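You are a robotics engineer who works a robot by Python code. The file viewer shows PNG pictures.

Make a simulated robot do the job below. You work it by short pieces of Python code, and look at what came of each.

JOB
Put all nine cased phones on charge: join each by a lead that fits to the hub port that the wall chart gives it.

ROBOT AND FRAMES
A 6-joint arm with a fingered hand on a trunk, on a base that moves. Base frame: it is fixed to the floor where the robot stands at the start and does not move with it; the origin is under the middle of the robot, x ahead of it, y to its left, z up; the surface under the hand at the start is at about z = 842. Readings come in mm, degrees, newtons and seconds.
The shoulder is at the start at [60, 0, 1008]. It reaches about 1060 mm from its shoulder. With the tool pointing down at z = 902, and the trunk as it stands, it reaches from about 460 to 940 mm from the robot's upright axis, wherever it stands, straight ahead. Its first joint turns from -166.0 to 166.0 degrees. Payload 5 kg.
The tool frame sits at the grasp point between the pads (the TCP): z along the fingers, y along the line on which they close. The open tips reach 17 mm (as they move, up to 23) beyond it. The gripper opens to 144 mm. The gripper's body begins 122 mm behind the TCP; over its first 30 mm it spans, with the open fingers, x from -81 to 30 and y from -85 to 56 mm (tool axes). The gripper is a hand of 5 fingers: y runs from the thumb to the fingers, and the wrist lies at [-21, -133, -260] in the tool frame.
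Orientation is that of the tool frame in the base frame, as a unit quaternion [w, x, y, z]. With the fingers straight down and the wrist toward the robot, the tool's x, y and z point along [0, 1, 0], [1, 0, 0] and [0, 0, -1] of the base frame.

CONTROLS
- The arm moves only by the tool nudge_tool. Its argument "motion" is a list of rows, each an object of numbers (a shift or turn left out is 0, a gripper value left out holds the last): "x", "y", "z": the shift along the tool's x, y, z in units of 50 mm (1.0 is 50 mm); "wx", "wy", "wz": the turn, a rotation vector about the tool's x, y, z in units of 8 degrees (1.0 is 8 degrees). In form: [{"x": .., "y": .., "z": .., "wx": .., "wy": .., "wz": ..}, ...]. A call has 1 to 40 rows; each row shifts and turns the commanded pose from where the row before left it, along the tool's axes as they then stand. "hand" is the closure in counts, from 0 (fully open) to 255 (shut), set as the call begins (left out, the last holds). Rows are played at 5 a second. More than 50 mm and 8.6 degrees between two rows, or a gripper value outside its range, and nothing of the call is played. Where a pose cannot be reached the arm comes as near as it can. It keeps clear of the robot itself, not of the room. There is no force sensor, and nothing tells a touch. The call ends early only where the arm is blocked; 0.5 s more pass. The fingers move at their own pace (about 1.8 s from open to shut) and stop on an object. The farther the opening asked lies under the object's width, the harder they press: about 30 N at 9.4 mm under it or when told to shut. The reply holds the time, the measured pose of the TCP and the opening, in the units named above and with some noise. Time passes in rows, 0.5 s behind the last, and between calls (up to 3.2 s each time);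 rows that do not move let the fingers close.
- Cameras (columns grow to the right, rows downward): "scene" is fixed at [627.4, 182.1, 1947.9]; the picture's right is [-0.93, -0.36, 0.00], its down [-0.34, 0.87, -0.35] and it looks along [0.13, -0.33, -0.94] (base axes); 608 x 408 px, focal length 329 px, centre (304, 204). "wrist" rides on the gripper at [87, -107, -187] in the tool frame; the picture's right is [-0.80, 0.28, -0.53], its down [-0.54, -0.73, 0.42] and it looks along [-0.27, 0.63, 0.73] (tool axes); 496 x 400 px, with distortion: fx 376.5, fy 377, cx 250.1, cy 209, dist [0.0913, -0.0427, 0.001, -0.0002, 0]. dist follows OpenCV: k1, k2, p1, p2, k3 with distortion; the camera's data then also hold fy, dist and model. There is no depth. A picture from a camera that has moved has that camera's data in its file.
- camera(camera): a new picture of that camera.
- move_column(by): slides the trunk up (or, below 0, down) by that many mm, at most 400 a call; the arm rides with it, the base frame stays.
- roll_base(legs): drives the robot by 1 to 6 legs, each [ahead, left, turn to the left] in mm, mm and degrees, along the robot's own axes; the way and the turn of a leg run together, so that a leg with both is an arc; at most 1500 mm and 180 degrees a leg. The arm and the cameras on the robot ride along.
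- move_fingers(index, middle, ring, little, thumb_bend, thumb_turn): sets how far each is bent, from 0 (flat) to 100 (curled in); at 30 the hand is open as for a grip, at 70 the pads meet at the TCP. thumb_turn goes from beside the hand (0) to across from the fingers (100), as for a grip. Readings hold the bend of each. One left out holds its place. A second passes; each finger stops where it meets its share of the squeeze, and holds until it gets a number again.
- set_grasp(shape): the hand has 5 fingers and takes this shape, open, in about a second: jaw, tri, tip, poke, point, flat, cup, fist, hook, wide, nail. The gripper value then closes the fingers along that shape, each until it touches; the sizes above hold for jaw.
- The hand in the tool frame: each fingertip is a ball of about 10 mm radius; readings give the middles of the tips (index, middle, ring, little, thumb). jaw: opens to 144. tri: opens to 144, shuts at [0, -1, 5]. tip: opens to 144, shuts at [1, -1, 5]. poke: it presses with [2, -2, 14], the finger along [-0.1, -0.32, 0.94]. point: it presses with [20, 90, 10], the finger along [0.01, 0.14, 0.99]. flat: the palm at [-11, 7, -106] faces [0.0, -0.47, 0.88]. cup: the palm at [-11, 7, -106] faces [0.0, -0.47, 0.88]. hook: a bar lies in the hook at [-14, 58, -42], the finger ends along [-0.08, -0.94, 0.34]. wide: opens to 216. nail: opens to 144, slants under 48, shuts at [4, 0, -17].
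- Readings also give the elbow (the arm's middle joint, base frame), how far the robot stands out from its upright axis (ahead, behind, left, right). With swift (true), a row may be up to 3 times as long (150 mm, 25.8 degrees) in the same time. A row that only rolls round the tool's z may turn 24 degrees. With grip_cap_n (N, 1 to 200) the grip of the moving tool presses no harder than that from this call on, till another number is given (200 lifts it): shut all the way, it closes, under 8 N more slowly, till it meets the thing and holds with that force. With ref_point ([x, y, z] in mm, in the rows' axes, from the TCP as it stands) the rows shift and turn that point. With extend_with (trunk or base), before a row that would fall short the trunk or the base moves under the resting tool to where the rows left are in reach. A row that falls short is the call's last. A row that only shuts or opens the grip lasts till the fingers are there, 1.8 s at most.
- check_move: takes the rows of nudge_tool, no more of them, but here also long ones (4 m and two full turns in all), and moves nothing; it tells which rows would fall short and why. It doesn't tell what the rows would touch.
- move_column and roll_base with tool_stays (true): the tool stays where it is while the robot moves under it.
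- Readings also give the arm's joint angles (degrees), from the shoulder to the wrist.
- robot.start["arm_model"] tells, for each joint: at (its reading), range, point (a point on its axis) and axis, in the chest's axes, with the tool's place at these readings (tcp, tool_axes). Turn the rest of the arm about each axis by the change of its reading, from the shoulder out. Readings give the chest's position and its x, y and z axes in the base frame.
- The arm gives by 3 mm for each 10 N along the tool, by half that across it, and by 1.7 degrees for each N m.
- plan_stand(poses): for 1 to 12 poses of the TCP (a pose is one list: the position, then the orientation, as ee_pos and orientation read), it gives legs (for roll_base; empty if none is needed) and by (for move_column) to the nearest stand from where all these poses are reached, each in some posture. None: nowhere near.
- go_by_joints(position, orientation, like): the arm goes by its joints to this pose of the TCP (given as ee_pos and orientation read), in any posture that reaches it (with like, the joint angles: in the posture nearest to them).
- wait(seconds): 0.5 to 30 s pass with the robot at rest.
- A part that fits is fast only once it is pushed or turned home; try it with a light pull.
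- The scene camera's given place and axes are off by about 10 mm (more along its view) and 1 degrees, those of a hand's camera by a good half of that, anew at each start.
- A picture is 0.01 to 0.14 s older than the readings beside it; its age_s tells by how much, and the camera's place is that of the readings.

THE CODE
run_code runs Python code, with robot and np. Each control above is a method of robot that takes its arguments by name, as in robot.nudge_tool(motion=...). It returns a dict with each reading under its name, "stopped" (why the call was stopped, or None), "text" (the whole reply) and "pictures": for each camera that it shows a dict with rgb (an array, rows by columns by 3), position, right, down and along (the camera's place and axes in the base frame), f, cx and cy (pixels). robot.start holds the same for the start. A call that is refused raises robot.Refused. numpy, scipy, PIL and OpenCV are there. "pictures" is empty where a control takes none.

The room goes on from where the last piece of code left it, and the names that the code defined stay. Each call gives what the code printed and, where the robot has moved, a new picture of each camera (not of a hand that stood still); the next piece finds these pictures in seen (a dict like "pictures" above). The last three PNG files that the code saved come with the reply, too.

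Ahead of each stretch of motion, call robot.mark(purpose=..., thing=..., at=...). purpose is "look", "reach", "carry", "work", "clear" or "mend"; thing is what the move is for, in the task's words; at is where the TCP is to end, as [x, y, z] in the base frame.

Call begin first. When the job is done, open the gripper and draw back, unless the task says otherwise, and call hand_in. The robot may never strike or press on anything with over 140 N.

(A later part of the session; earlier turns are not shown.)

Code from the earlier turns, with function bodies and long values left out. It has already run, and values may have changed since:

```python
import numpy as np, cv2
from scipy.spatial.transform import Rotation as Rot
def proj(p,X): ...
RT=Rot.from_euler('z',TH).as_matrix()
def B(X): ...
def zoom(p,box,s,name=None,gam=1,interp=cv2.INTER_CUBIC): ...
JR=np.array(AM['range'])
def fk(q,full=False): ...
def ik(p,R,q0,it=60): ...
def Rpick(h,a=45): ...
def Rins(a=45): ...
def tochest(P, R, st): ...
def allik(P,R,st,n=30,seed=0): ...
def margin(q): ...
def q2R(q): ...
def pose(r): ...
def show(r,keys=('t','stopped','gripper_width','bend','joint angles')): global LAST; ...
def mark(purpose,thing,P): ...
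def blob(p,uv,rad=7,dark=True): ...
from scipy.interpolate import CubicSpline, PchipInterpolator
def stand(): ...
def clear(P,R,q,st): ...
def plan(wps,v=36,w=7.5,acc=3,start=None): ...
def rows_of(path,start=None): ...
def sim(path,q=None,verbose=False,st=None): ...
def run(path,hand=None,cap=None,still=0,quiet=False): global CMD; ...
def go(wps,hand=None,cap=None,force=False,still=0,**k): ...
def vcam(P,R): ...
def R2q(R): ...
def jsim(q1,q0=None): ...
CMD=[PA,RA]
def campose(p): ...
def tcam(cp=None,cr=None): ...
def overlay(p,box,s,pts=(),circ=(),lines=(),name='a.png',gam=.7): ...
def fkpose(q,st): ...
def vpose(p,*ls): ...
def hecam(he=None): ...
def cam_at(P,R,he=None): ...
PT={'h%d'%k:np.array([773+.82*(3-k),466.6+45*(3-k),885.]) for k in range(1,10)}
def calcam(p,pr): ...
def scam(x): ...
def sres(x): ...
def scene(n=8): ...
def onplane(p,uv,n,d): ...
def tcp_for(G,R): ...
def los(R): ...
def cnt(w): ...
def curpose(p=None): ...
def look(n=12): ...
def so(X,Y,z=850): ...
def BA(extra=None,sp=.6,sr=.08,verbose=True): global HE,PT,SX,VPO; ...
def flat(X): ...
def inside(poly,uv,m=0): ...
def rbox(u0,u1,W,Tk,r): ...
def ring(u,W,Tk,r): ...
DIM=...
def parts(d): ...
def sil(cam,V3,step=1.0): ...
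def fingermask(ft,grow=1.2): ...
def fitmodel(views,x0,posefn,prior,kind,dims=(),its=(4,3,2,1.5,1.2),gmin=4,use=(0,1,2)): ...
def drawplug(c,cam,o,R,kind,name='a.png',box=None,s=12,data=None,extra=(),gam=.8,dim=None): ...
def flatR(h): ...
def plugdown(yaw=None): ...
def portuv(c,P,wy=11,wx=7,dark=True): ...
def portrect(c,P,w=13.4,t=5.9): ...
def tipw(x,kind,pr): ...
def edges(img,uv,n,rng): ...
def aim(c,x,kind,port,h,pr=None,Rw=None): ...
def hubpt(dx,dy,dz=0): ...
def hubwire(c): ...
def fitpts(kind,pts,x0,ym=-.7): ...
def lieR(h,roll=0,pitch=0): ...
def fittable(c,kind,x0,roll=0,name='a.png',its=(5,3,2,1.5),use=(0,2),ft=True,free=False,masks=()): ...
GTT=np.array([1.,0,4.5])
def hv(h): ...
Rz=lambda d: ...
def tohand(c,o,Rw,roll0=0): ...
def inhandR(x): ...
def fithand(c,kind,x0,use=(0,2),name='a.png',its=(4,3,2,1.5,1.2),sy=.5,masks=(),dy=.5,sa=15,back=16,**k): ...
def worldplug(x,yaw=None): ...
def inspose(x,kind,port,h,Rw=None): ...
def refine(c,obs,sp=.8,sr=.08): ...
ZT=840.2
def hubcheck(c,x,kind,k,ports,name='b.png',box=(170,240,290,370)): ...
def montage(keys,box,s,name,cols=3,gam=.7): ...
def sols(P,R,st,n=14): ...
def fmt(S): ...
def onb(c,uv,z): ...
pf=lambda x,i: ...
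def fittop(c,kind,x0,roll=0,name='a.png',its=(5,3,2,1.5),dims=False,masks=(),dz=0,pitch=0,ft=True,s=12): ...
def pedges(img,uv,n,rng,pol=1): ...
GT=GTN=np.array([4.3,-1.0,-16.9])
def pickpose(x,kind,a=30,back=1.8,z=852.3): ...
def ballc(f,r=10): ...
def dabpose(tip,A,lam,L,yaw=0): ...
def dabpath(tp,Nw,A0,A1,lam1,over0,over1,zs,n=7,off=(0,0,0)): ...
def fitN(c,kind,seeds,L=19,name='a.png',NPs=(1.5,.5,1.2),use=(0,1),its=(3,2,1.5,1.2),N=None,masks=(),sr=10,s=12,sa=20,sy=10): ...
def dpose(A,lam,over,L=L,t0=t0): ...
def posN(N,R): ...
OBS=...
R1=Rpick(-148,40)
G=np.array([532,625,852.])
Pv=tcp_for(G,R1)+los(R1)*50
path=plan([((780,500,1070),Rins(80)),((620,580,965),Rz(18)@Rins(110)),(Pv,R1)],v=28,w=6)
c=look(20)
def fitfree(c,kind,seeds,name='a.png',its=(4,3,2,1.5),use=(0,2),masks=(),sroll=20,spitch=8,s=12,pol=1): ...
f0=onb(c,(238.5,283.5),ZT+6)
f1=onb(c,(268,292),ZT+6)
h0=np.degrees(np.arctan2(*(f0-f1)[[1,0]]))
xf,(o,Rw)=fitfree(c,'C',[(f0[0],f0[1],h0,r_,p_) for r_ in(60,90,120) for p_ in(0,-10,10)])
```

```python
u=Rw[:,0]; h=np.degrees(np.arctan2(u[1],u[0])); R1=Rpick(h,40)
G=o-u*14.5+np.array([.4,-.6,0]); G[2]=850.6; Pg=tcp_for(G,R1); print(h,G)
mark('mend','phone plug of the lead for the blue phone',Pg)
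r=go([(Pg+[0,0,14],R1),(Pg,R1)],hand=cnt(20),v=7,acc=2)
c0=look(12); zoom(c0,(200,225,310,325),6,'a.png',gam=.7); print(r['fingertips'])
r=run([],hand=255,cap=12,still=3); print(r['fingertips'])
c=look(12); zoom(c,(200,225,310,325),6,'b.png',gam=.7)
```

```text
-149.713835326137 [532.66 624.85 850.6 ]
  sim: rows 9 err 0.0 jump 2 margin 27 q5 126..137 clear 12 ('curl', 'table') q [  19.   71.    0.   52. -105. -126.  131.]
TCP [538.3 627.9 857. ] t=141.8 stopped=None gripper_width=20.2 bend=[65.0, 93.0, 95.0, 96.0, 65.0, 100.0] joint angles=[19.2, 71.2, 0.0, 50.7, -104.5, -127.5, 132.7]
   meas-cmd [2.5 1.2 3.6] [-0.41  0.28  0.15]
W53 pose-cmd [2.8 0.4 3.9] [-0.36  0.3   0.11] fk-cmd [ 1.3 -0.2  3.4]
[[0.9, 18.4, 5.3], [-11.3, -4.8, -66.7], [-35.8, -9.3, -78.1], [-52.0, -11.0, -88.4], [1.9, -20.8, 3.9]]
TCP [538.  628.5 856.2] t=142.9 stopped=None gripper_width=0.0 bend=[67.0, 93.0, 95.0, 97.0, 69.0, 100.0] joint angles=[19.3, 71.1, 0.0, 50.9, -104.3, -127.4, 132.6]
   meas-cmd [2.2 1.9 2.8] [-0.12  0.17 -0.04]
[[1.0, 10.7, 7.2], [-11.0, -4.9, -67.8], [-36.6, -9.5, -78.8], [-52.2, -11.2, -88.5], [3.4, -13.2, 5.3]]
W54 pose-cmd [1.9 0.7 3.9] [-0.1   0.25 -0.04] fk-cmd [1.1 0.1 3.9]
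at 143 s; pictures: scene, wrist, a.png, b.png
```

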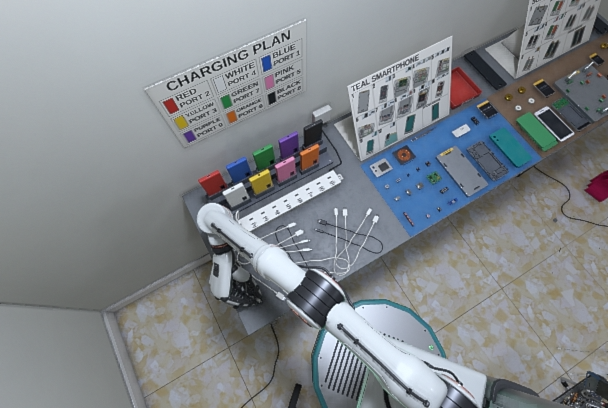

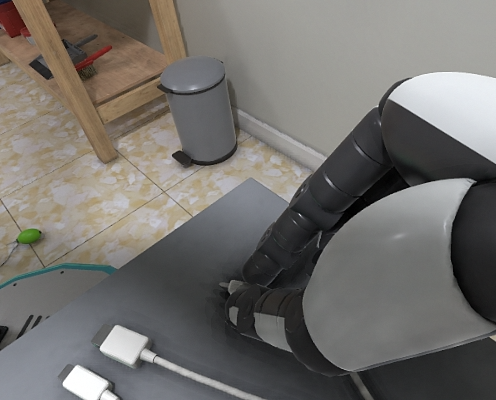

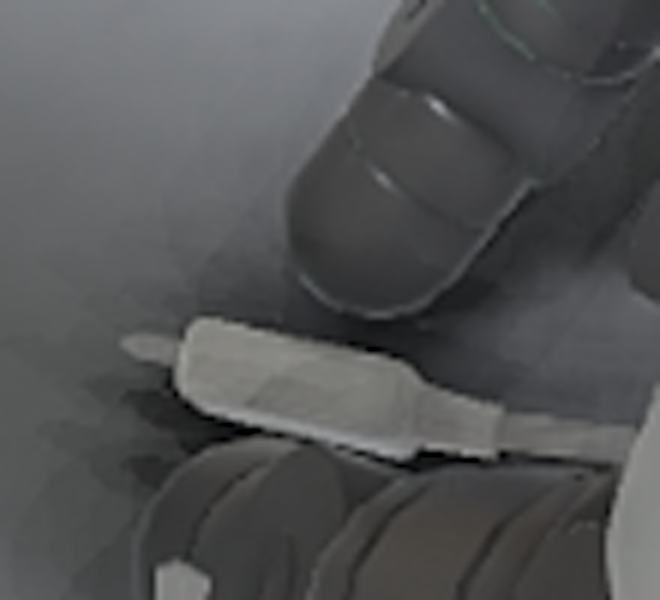

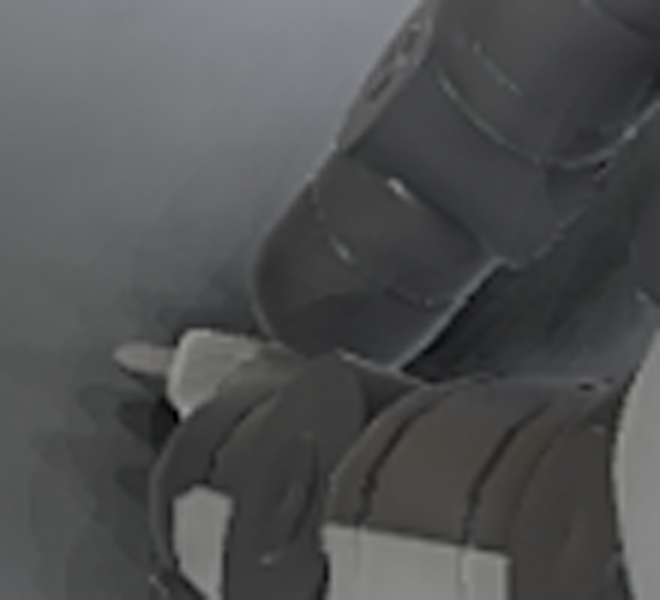

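```python
mark('carry','phone plug to the blue phone',CMD[0]+[4,2,30])
r=go([(CMD[0]+[4,2,30],None)],v=8,acc=2); print(r['fingertips'])
c=look(16); overlay(c,(205,245,285,315),12,name='b.png',gam=.6)
```

```text
sim: rows 5 err 0.0 jump 1 margin 34 q5 127..130 clear 16 ('curl', 'table') q [  19.   69.    0.   51. -103. -130.  135.]
TCP [539.7 627.9 881.5] t=144.4 stopped=None gripper_width=0.2 bend=[70.0, 100.0, 100.0, 100.0, 71.0, 100.0] joint angles=[19.2, 68.7, 0.0, 51.5, -102.7, -129.9, 135.1]
   meas-cmd [-0.1 -0.8 -1.9] [-0.35  0.32 -0.  ]
[[1.4, 8.1, 5.7], [-12.4, -3.3, -82.6], [-34.4, -7.0, -92.1], [-52.0, -8.0, -98.9], [1.2, -8.7, 2.7]]
W55 pose-cmd [-0.9 -1.2 -1.7] [-0.3   0.33 -0.01] fk-cmd [-1.1 -1.3 -0.5]
at 145 s; pictures: scene, wrist, b.png
```

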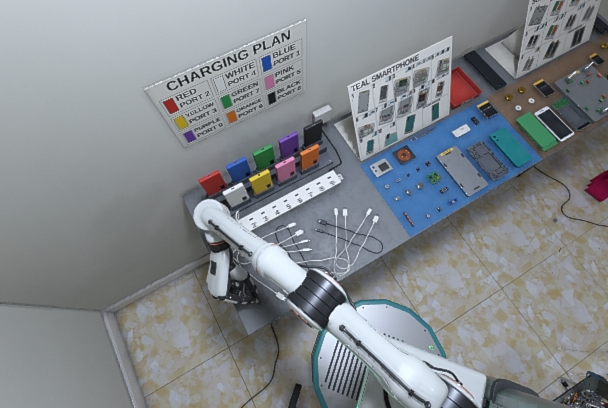

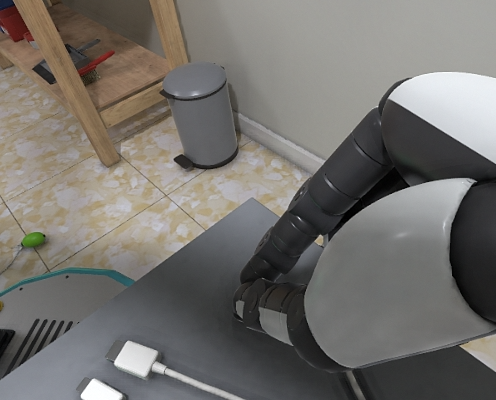

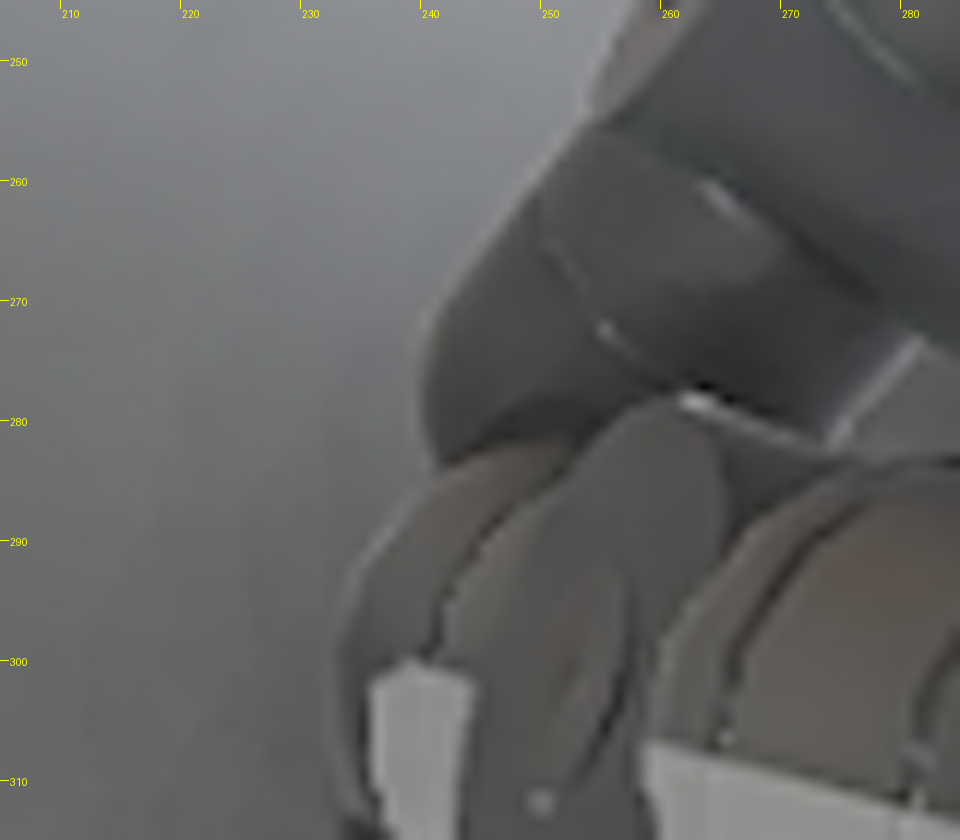

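```python
GT=GTN
R1=Rpick(-150,0); G=np.array([530,624,853.]); Pv=tcp_for(G,R1)+los(R1)*55; print(Pv)
path=plan([(CMD[0]+[0,-5,18],Rpick(-150,25)),(Pv,R1)],v=10,w=6,acc=2); ok,_=sim(path)
mark('mend','phone plug of the lead for the blue phone',Pv)
r=run(path,hand=cnt(40))
r=robot.set_grasp(shape='nail')
c=look(20); Cv=c; overlay(c,(200,215,330,335),8,name='a.png',gam=.7)
```

```text
[528.29 591.99 878.21]
  sim: rows 9 err 0.0 jump 10 margin 39 q5 73..125 clear 51 ('curl', 'table') q [  26.   35.    0.  103. -119.  -73.   67.]
TCP [527.4 592.  878.5] t=147.2 stopped=None gripper_width=39.0 bend=[58.0, 93.0, 95.0, 96.0, 59.0, 100.0] joint angles=[25.8, 34.9, 0.0, 102.9, -119.0, -72.9, 67.1]
   meas-cmd [-0.9  0.   0.3] [-0.03  0.25 -0.08]
W56 pose-cmd [-0.9 -0.6  0.3] [-0.11  0.28 -0.07] fk-cmd [-0.2 -0.3  0.1]
at 148 s; pictures: scene, wrist, a.png
```

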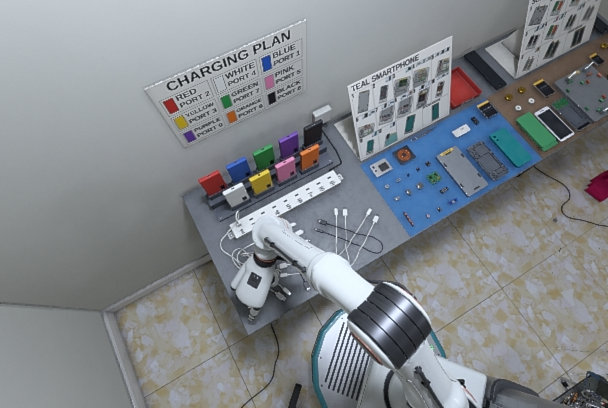

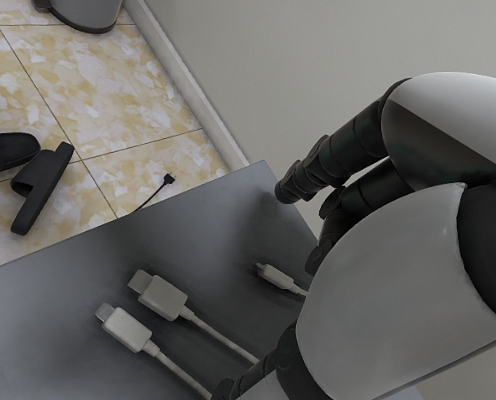

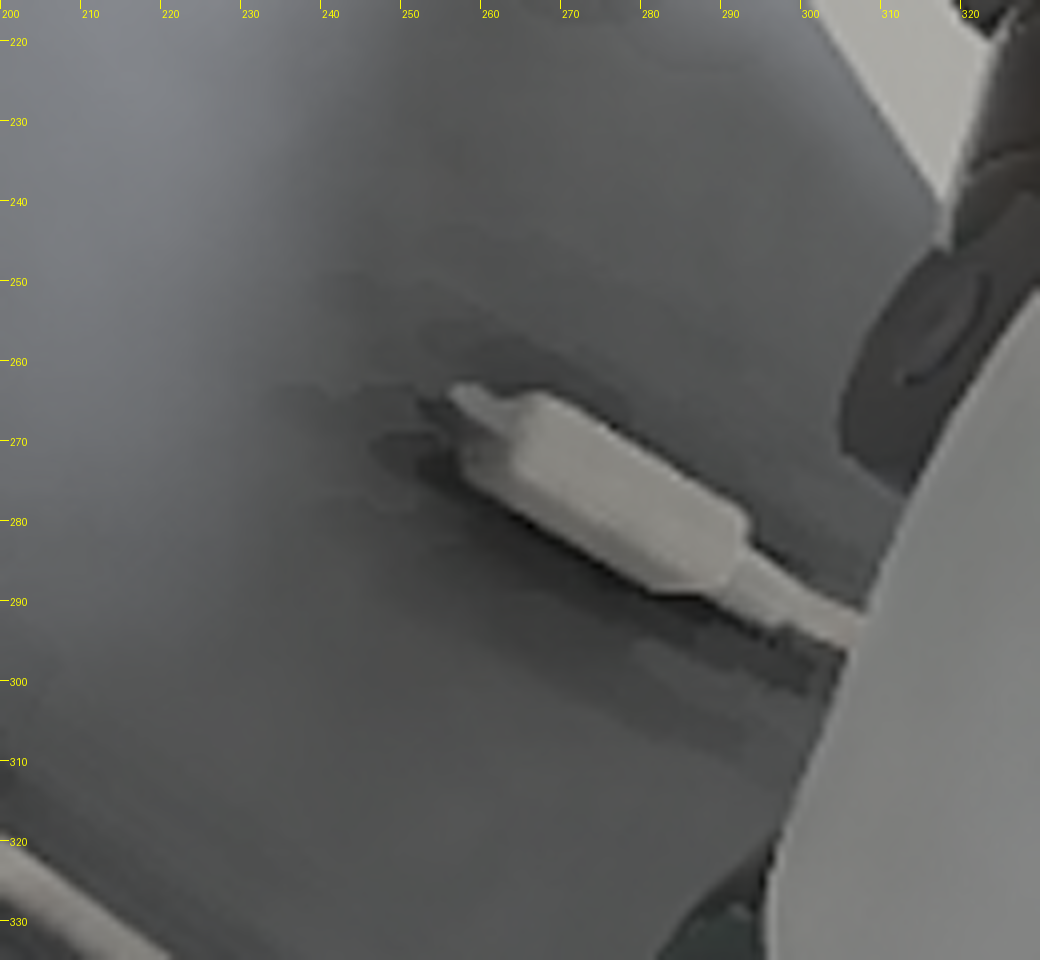

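```python
def lieR(h,roll=0,pitch=0): return flatR(h)@Rot.from_euler('YX',[pitch,roll],degrees=True).as_matrix()
print(lieR(0,0,10)[:,0])
f0=onb(c,(261,269.5),ZT+6); f1=onb(c,(288.5,285),ZT+6); h0=np.degrees(np.arctan2(*(f0-f1)[[1,0]])); print(f0,f1,h0)
xf,(o,Rw)=fitfree(c,'C',[(f0[0],f0[1],h0,r_,0) for r_ in(70,90,110)],spitch=3); print(o,Rw)
xl=[]
for kind,uv0,uv1,nm in(('A',(146,287),(177,309),'b.png'),('C',(110,315),(143,342),'c.png')):
    g0=onb(c,uv0,ZT+7); g1=onb(c,uv1,ZT+7); xl.append(fittop(c,kind,[g0[0],g0[1],np.degrees(np.arctan2(*(g0-g1)[[1,0]]))],name=None,dims=True,ft=False))
```

```text
[0.98 0.   0.17]
[522.47 623.74 846.2 ] [542.77 637.03 846.2 ] -146.77700868289207
   66.4 [ 522.5  624.7 -149.4   80.6   -1. ] +- [0.4 0.3 1.5 1.  2.2]
   66.4 [ 522.5  624.7 -149.3   80.6   -0.9] +- [0.4 0.3 1.5 1.  2.2]
   66.3 [ 522.5  624.8 -149.3   80.7   -0.9] +- [0.4 0.3 1.5 1.  2.2]
[522.54 624.74 846.45] [[-0.86 -0.07  0.51]
 [-0.51  0.15 -0.85]
 [-0.02 -0.99 -0.16]]
top fit [ 492.22  547.4  -154.59   23.69   18.73] n 39 res 0.06
top fit [ 494.81  524.24 -159.94   23.86   12.3 ] n 37 res 0.04
at 148 s; pictures: a.png
```

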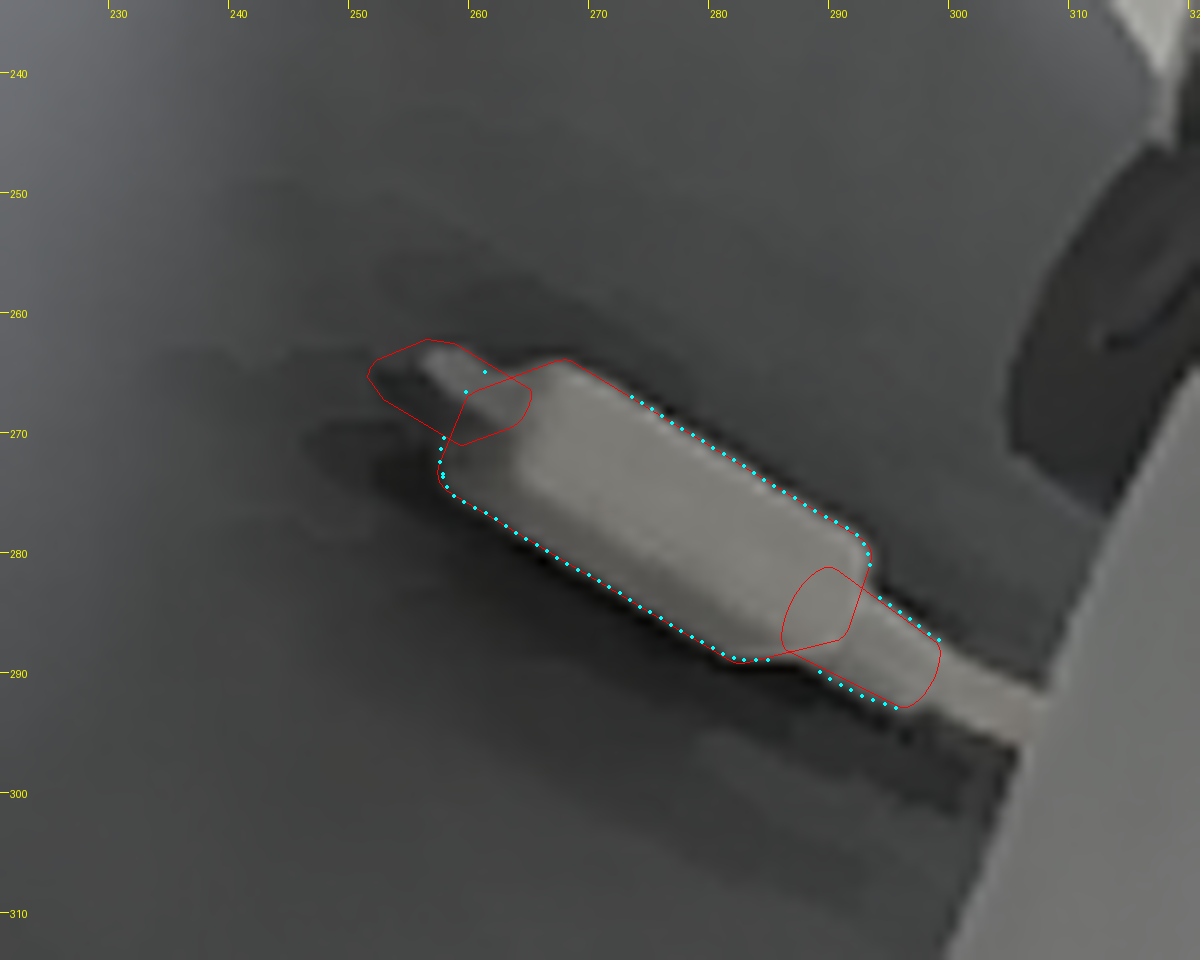

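```python
R1=Rpick(xf[2],24); G=o-Rw[:,0]*17+np.array([.3,-.5,0]); G[2]=851.6; Pg=tcp_for(G,R1)
mark('mend','phone plug of the lead for the blue phone',Pg)
path=plan([(Pg+los(R1)*34+[0,0,4],Rpick(xf[2],18)),(Pg+[0,0,15],R1),(Pg,R1)],v=7,w=4,acc=2); ok,_=sim(path)
r=run(path,hand=cnt(19)); print(r['fingertips'])
c0=look(12); zoom(c0,(200,225,310,325),6,'a.png',gam=.7)
r=run([],hand=255,cap=5,still=4); print(r['fingertips'])
c1=look(12); zoom(c1,(200,225,310,325),6,'b.png',gam=.7)
```

```text
sim: rows 12 err 0.0 jump 6 margin 43 q5 75..99 clear 11 ('curl2', 'table') q [  20.   58.    0.   73. -118.  -98.  102.]
TCP [534.  631.9 833.1] t=150.9 stopped=None gripper_width=19.9 bend=[73.0, 93.0, 95.0, 96.0, 50.0, 100.0] joint angles=[19.6, 58.1, 0.0, 72.6, -118.2, -98.4, 102.5]
   meas-cmd [-0.4 -0.4 -1.3] [-0.25  0.04  0.2 ]
[[3.2, 19.0, -15.8], [-11.8, -5.1, -67.0], [-34.8, -9.1, -78.3], [-50.7, -11.9, -88.8], [3.4, -21.6, -17.4]]
W57 pose-cmd [-0.  -1.2 -0.4] [-0.22  0.03  0.21] fk-cmd [-0.7 -1.3  0.5]
TCP [533.8 631.8 832.8] t=152.2 stopped=None gripper_width=5.7 bend=[74.0, 95.0, 97.0, 98.0, 53.0, 100.0] joint angles=[19.6, 58.0, 0.0, 72.6, -118.2, -98.3, 102.4]
   meas-cmd [-0.6 -0.4 -1.6] [-0.23  0.05  0.31]
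[[5.4, 10.5, -16.0], [-11.7, -5.8, -72.0], [-35.7, -10.6, -83.7], [-51.2, -12.2, -92.1], [4.2, -14.6, -18.1]]
W58 pose-cmd [-0.3 -1.3 -0.7] [-0.21  0.03  0.27] fk-cmd [ 0.1 -0.8  1.2]
at 152 s; pictures: scene, wrist, a.png, b.png
```

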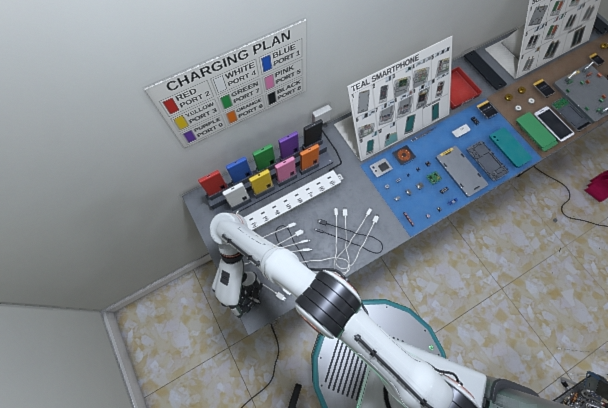

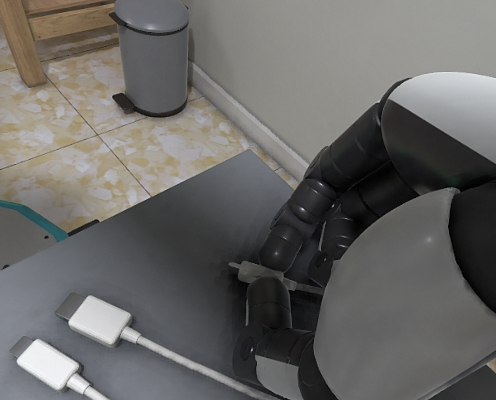

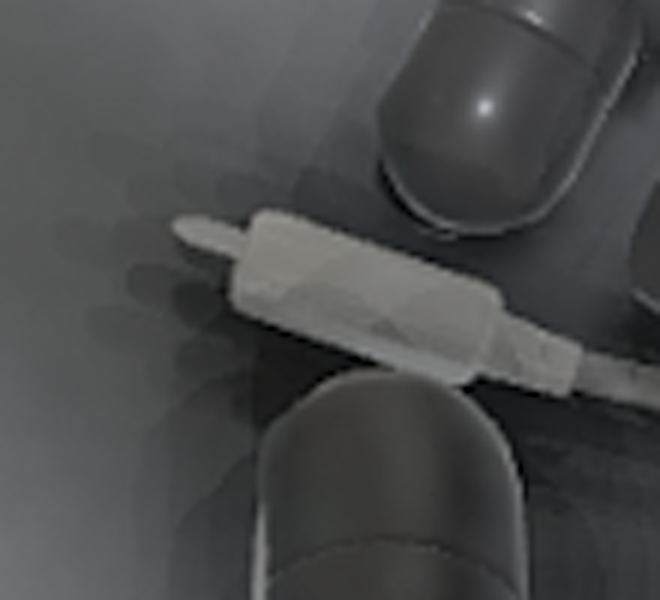

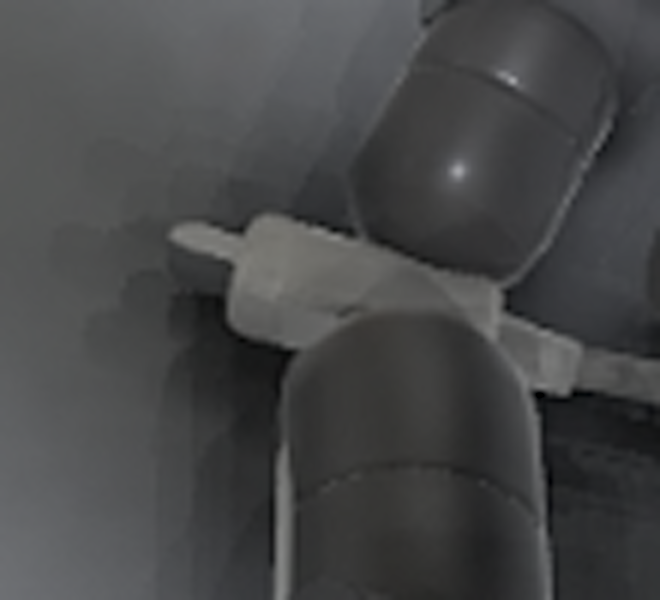

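```python
mark('carry','phone plug to the blue phone',CMD[0]+[4,2,30])
r=go([(CMD[0]+[2,1,16],None)],v=8,acc=2); print(r['fingertips'])
r=go([(CMD[0]+[5,2,16],None)],v=8,acc=1,hand=255,cap=14,still=1); print(r['fingertips'])
c=look(16); overlay(c,(205,245,305,315),10,name='b.png',gam=.6)
```

```text
sim: rows 4 err 0.0 jump 1 margin 46 q5 99..100 clear 14 ('curl2', 'table') q [  20.   57.    0.   73. -117. -100.  104.]
TCP [536.8 634.8 849.3] t=153.4 stopped=None gripper_width=5.4 bend=[74.0, 97.0, 99.0, 100.0, 53.0, 100.0] joint angles=[19.5, 56.7, 0.0, 72.5, -117.5, -99.9, 103.9]
   meas-cmd [ 0.4  1.5 -1.1] [-0.09  0.01  0.17]
[[5.4, 10.5, -16.0], [-12.0, -5.4, -76.1], [-35.1, -10.0, -86.3], [-52.2, -10.1, -94.3], [4.2, -14.6, -18.1]]
  sim: rows 3 err 0.0 jump 1 margin 47 q5 101..102 clear 33 ('curl2', 'table') q [  20.   56.    0.   71. -117. -102.  106.]
TCP [541.1 636.4 865.6] t=154.6 stopped=None gripper_width=4.1 bend=[74.0, 100.0, 100.0, 100.0, 54.0, 100.0] joint angles=[19.5, 56.0, 0.0, 71.3, -116.6, -102.2, 106.0]
   meas-cmd [-0.3  1.2 -0.8] [-0.17  0.09  0.06]
[[5.4, 10.5, -16.0], [-12.1, -3.7, -82.6], [-34.7, -5.6, -93.8], [-51.1, -8.4, -100.1], [3.1, -13.8, -18.5]]
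W59 pose-cmd [-0.3  0.2 -0.4] [-0.13  0.06  0.11] fk-cmd [-0.7 -0.4  0.5]
at 155 s; pictures: scene, wrist, b.png
```

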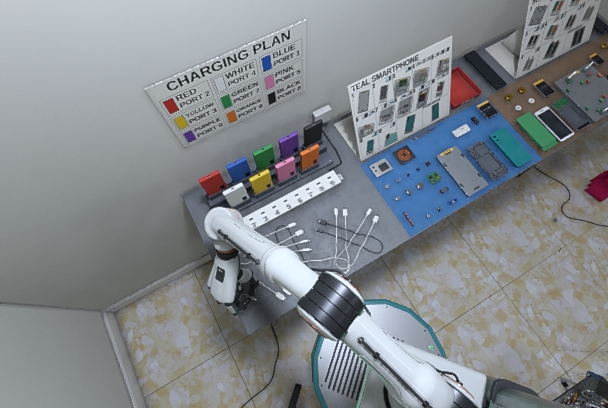

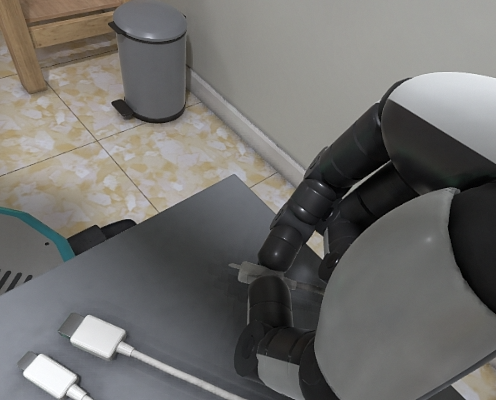

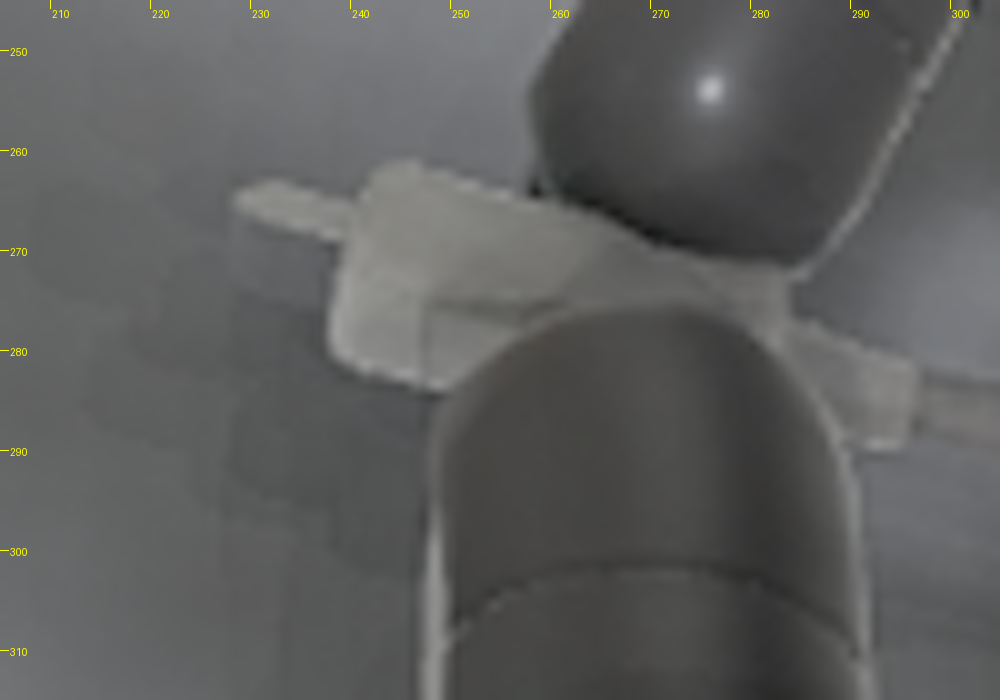

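```python
def fitH(c,kind,xp,seeds=((0,0,0),),back=14,sig=(2,.5,1.0),sang=(8,5,8),name='a.png',use=(0,1,2),its=(3,2,1.5,1.2),masks=(),s=12,ym=None,gam=.65,top=3):
    "in-hand fit about a prior pose xp; the point 'back' mm behind the front face keeps its place (sig: axial, y, across)"
    t=hecam(); ft=np.array(c['ft']); best=[]; xp=np.array(xp,float); Pp=parts(DIM[kind])
    N=xp[:3]-inhandR(xp)[:,0]*back
    if ym is not None: N[1]=ym
    a=np.radians(xp[3]); E=np.array([[np.cos(a),0,np.sin(a)],[0,1,0],[-np.sin(a),0,np.cos(a)]])
    def pri(x): return np.r_[E@(x[:3]-inhandR(x)[:,0]*back-N)/np.array(sig),(x[3:]-xp[3:])/np.array(sang)]
    for sd_ in seeds:
        x0=xp.copy(); x0[3:]+=sd_[:3]; x0[:3]=N+inhandR(x0)[:,0]*(back+(sd_[3] if len(sd_)>3 else 0))
        try: x,sd,e,data=fitmodel([(t,c['f32'],fingermask(ft)+list(masks))],x0,lambda x,i:(x[:3],inhandR(x)),pri,kind,use=use,its=its)
        except Exception as ex: continue
        sc=0
        for vi,pi,a_,b,w,tg,nn,wt in data:
            p=Pp[pi][a_]*(1-w[:,None])+Pp[pi][b]*w[:,None]; r_=((proj(t,p@inhandR(x).T+x[:3])-tg)*nn).sum(1); sc+=(wt*np.exp(-.5*(r_/.4)**2)).sum()
        best.append((sc-.5*(pri(x)**2).sum(),x,data,sd))
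    best.sort(key=lambda b:-b[0])
    for b in best[:top]: print('  ',round(b[0],1),b[1].round(1),'tip',(b[1][:3]+inhandR(b[1])[:,0]*DIM[kind]['Ls']).round(1))
    sc,x,data,sd=best[0]
    if name: drawplug(c,t,x[:3],inhandR(x),kind,name,data=data,s=s,gam=gam)
    return x
xp=tohand(c1,o,Rw,95); print(xp)
XH=fitH(c,'C',xp,seeds=[(a,0,r_) for a in(-5,0,5) for r_ in(-5,5,12)],ym=-1.3)
Ph,Rh=inspose(XH,'C',PT['blue'],22); print(Ph,Rh.round(2)); print(fmt(sols(Ph,Rh,stand(),30)))
```

```text
[17.23  0.58 -6.21 25.11  0.27 95.  ]
   45.7 [18.1 -3.1 -6.6 21.9 -7.1 95.3] tip [24.5 -3.9 -4.1]
   45.7 [18.1 -3.1 -6.6 21.9 -7.1 95.3] tip [24.5 -3.9 -4.1]
   45.7 [18.1 -3.1 -6.6 21.9 -7.1 95.3] tip [24.5 -3.9 -4.1]
[ 910.62  456.84 1071.81] [[ 0.09  0.99  0.12]
 [ 0.38  0.07 -0.92]
 [-0.92  0.12 -0.37]]
[13, 62, 49, 118, -80, -121] m46 c21knuc | [13, 62, 49, -107, 80, 14] m47 c21knuc
at 155 s; pictures: a.png
```

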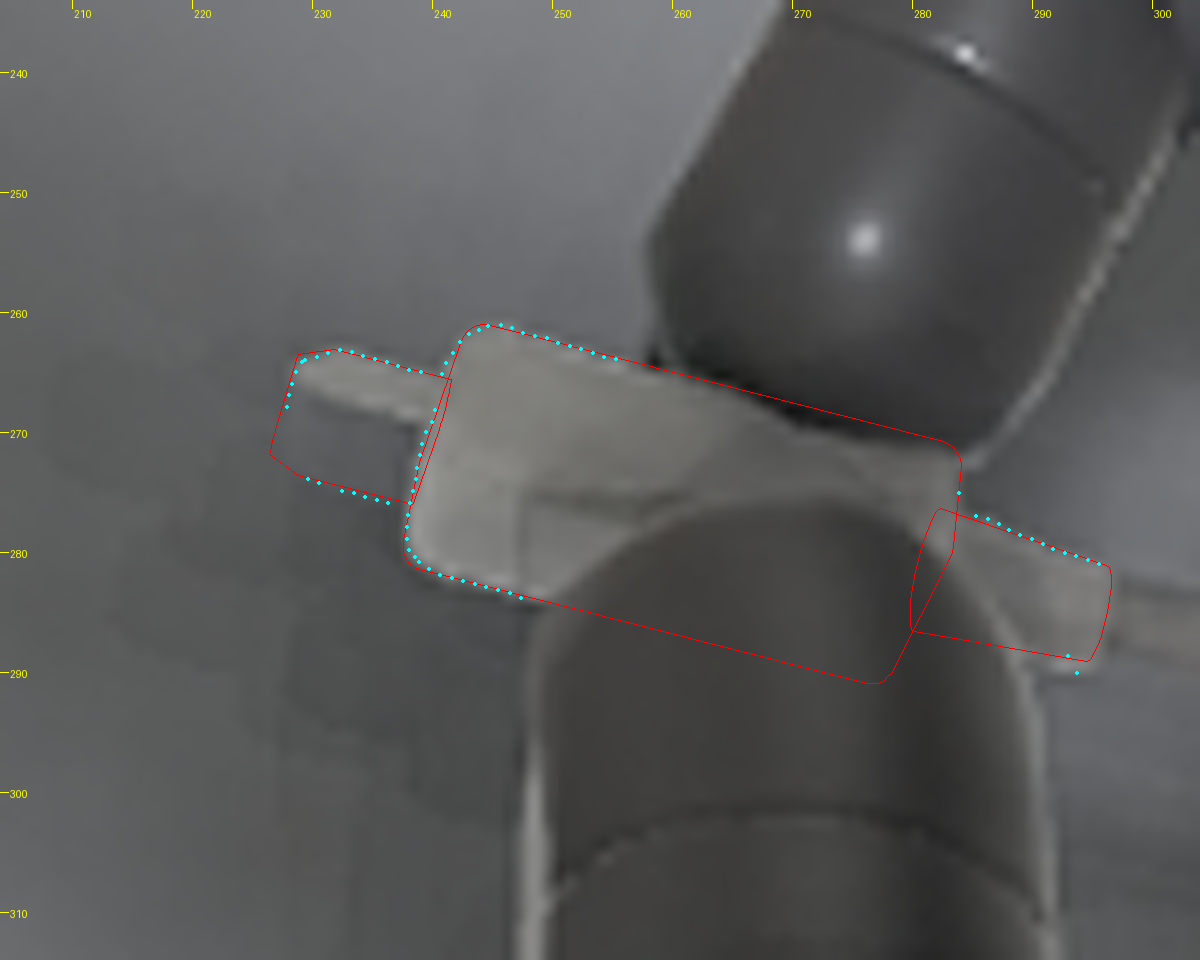

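```python
def fkb(q,st=None):
    st=st or stand(); p,R=fk(np.array(q,float)); Rb=Rot.from_euler('z',st[2],degrees=True).as_matrix()
    return Rb@p+[st[0],st[1],st[3]],Rb@R
def jwps(qg,Ps,fr,q0=None):
    "waypoints at the given places with the orientations of a straight joint move"
    q0=np.array(LAST['joint angles'] if q0 is None else q0,float)
    return [(np.array(P,float),fkb(q0+(qg-q0)*f)[1]) for P,f in zip(Ps,fr)]
def yp(R):
    y=R[:,1]; psi=np.degrees(np.arctan2(-y[0],y[1])); Rr=Rz(-psi)@R
    return np.round([psi,np.degrees(np.arctan2(-Rr[2,2],Rr[0,2])),np.degrees(np.arcsin(y[2]))])
qg=[q for q,m,cc in sols(Ph,Rh,stand(),30) if q[5]<0][0]
for f in np.linspace(0,1,9): print(f,yp(jwps(qg,[Ph],[f])[0][1]))
for wp in ([((560,640,895),Rz(-20)@Rins(112)),((600,640,925),Rz(-90)@Rins(108)),((690,600,990),Rz(-112)@Rins(85)),((810,510,1070),Rz(-100)@Rins(50))],
           [((560,635,900),Rz(0)@Rins(95)),((610,620,940),Rz(-20)@Rins(55)),((700,570,1010),Rz(-45)@Rins(25)),((820,490,1080),Rz(-70)@Rins(20))],
           [((560,640,895),Rz(-20)@Rins(114)),((600,640,925),Rz(-100)@Rins(120)),((690,600,990),Rz(-128)@Rins(95)),((810,510,1070),Rz(-110)@Rins(52))]):
    path=plan(wp+[(Ph+[0,0,15],Rh),(Ph,Rh)],v=22,w=6.5); ok,q=sim(path)
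```

```text
0.0 [ 31. 114.  -0.]
0.125 [36. 82. 26.]
0.25 [48. 35. 37.]
0.375 [51.  1. 38.]
0.5 [ 38. -19.  41.]
0.625 [  9. -22.  48.]
0.75 [-35.  -8.  50.]
0.875 [-72.   8.  34.]
1.0 [-86.  22.   7.]
  sim: rows 41 err 0.0 jump 81 margin 13 q5 5..101 clear 21 ('knuckle', 'wall') q [  13.   62.    0.   49.  118.  -80. -121.]
  sim: rows 34 err 0.0 jump 34 margin 16 q5 16..99 clear 21 ('knuckle', 'wall') q [  13.   62.    0.   49.  118.  -80. -121.]
  sim: rows 43 err 0.0 jump 53 margin 6 q5 13..101 clear 20 ('knuckle', 'wall') q [  13.   62.    0.   49.  118.  -80. -121.]
at 155 s; pictures: none, as the robot has not moved
```

```python
def ikpos(P,qw,q,st):
    q=np.array(q,float); q[4:]=qw; p=tochest(P,np.eye(3),st)[0]
    for k in range(25):
        pc,Rc,pts,axs=fk(q,True); e=p-pc
        if np.linalg.norm(e)<.1: break
        J=np.cross(axs,pc-pts).T[:,:3]; dq=np.linalg.solve(J.T@J+np.eye(3)*25,J.T@e); dq*=min(1,.3/np.abs(dq).max())
        q[[0,1,3]]+=np.degrees(dq); q=np.clip(q,JR[:,0],JR[:,1])
    return q,np.linalg.norm(e)
def wristpath(Ps,goal,qg=None,start=None,q0=None,n=10,minq5=28,verbose=True,st=None,cmin=12):
    "waypoints along the places Ps to the pose goal, the wrist joints turning evenly; the shortest clear turn is taken"
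    st=st or stand(); s0=start or CMD; q0=np.array(LAST['joint angles'] if q0 is None else q0,float); q0=ik(*tochest(s0[0],s0[1],st),q0)[0]
    Q=[qg] if qg is not None else [q for q in allik(goal[0],goal[1],st,30) if q[5]*q0[5]>0]
    pts=np.array([s0[0]]+[np.array(p,float) for p in Ps]+[goal[0]]); f=PchipInterpolator(np.linspace(0,1,len(pts)),pts); us=np.linspace(0,1,n+1)[1:-1]; best=[]
    for qg in Q:
      for dip in (0,15,30,45,60):
        for b4 in (-50,-25,0,25,50):
            q=q0; W=[]; cl=1e9; bad=0; Rp=s0[1]; ang=0; jl=0
            for u in us:
                qw=q0[4:]+(qg[4:]-q0[4:])*u+np.array([b4,-np.sign(q0[5])*dip,b4])*np.sin(np.pi*u)
                qn,e=ikpos(f(u),qw,q,st); R=fkb(qn,st)[1]; W.append((f(u),R)); cl=min(cl,clear(f(u),R,qn,st)[0])
                bad+=(e>.5)+(abs(qn[5])<min(minq5,abs(q0[5])-2,abs(qg[5])-2))+(margin(qn)<2); ang+=Rot.from_matrix(R@Rp.T).magnitude(); Rp=R; jl+=np.abs(qn-q).max(); q=qn
                if bad: break
            if bad: continue
            ang+=Rot.from_matrix(goal[1]@Rp.T).magnitude(); jl+=np.abs(qg-q).max()
            best.append((np.degrees(ang)+.15*jl+10*max(0,cmin-cl),np.degrees(ang),cl,dip,b4,W))
    best.sort(key=lambda b:b[0]); b=best[0]
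    if verbose: print('  wristpath turn %.0f (direct %.0f) clear %.0f'%(b[1],np.degrees(Rot.from_matrix(goal[1]@s0[1].T).magnitude()),b[2]),b[3:5],[yp(R).astype(int).tolist() for _,R in b[5][::2]])
    return b[5]+[goal]
W=wristpath([(580,630,925),(680,580,1005),(810,500,1080)],(Ph+[0,0,18],Rh),qg=qg)
path=plan(W+[(Ph,Rh)],v=22,w=6.5); ok,q=sim(path)
print(robot.check_move(motion=rows_of(path[:40]))['text'][:200])
```

```text
wristpath turn 181 (direct 142) clear 56 (60, -25) [[13, 97, 15], [0, 61, 11], [-13, 39, 2], [-32, 25, 5], [-64, 16, 7]]
  sim: rows 35 err 0.0 jump 13 margin 15 q5 30..100 clear 21 ('knuckle', 'wall') q [  13.   62.    0.   49.  118.  -80. -121.]
every row is in reach
fingertips at the last pose, as now bent (base frame): [[1017.0, -198.0, 1073.0], [1033.0, -141.0, 1112.0], [1028.0, -137.0, 1137.0], [1025.0, -134.0, 1155.0], [997.0, -183.0, 10
at 155 s; pictures: scene, wrist
```

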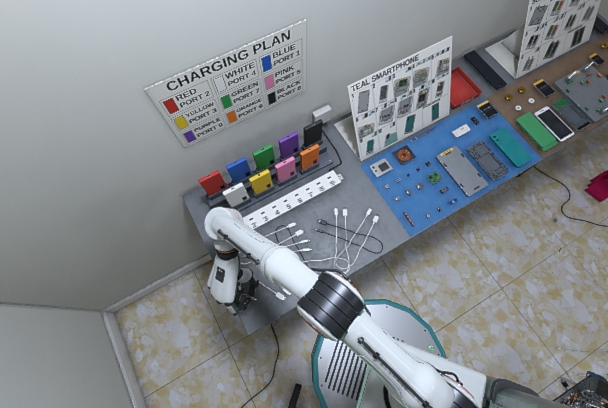

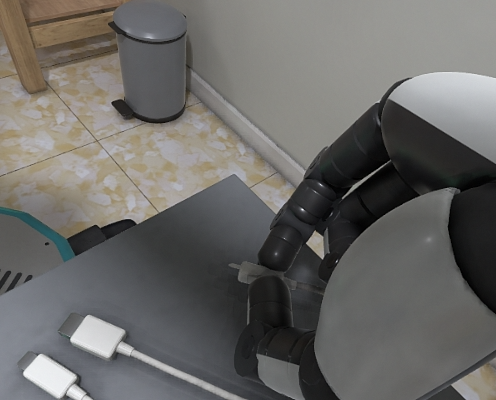

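```python
mark('carry','phone plug to the blue phone',Ph)
r=run(path[:19]); print(r['fingertips'])
s=scene(6); overlay(s,(190,160,330,320),6,name='a.png',gam=.8)
```

```text
TCP [ 699.5  567.7 1017.5] t=159.1 stopped=None gripper_width=2.9 bend=[75.0, 100.0, 100.0, 100.0, 54.0, 100.0] joint angles=[21.3, 13.1, 0.0, 128.6, -14.8, -30.2, -40.8]
   meas-cmd [-0.5 -0.2 -1.9] [-0.06  0.27  0.04]
[[5.0, 10.4, -16.2], [-12.3, -3.3, -84.2], [-34.7, -5.6, -93.8], [-53.0, -6.7, -100.1], [4.0, -13.9, -18.5]]
at 160 s; pictures: scene, wrist, a.png
```

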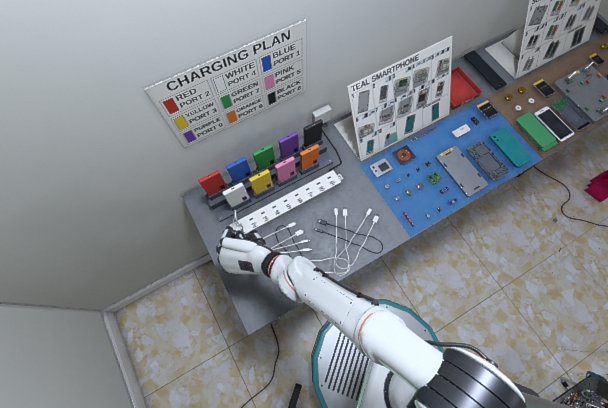

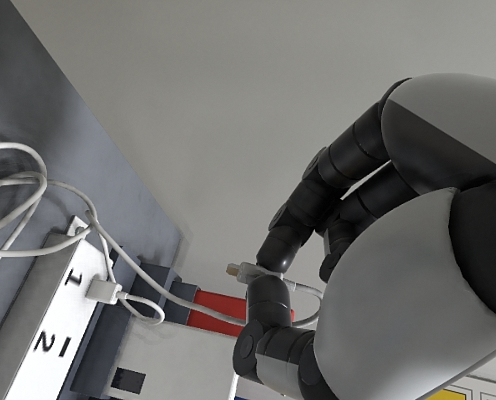

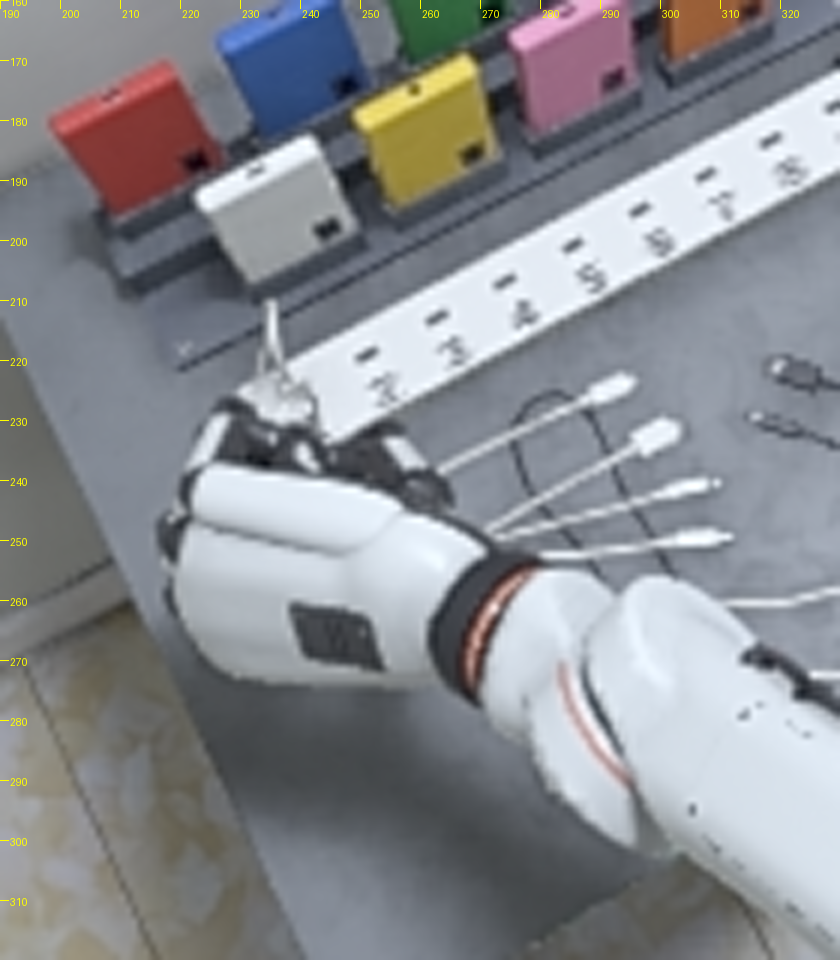

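```python
r=run(path[19:]); print(r['fingertips'])
c=look(24); Cp2=c; zoom(c,(0,0,496,400),2.5,'b.png',gam=.75)
XH2=fitH(c,'C',XH,seeds=[(a,y,0) for a in(-8,0,8) for y in(-5,0,5)],ym=-1.3)
s=scene(8); overlay(s,(190,150,340,320),6,name='c.png',gam=.8)
```

```text
TCP [ 911.8  458.8 1069.5] t=163.4 stopped=None gripper_width=2.0 bend=[74.0, 100.0, 100.0, 100.0, 54.0, 100.0] joint angles=[13.3, 62.0, 0.0, 48.6, 118.4, -79.7, -120.9]
   meas-cmd [ 1.1  2.  -2.3] [-0.05  0.08  0.03]
[[4.9, 9.4, -15.4], [-12.3, -3.3, -84.2], [-34.7, -5.6, -93.8], [-53.0, -6.7, -100.1], [3.0, -14.4, -17.9]]
W60 pose-cmd [ 1.3  2.2 -1.4] [-0.07  0.12 -0.01] fk-cmd [-0.2  0.3  1. ]
   61.8 [17.7 -2.7 -5.8 22.5 -4.9 95.3] tip [24.  -3.3 -3.2]
   61.8 [17.7 -2.7 -5.8 22.5 -4.9 95.3] tip [24.  -3.3 -3.2]
   61.8 [17.7 -2.7 -5.8 22.5 -4.9 95.3] tip [24.  -3.3 -3.2]
at 163 s; pictures: scene, wrist, b.png, a.png, c.png
```

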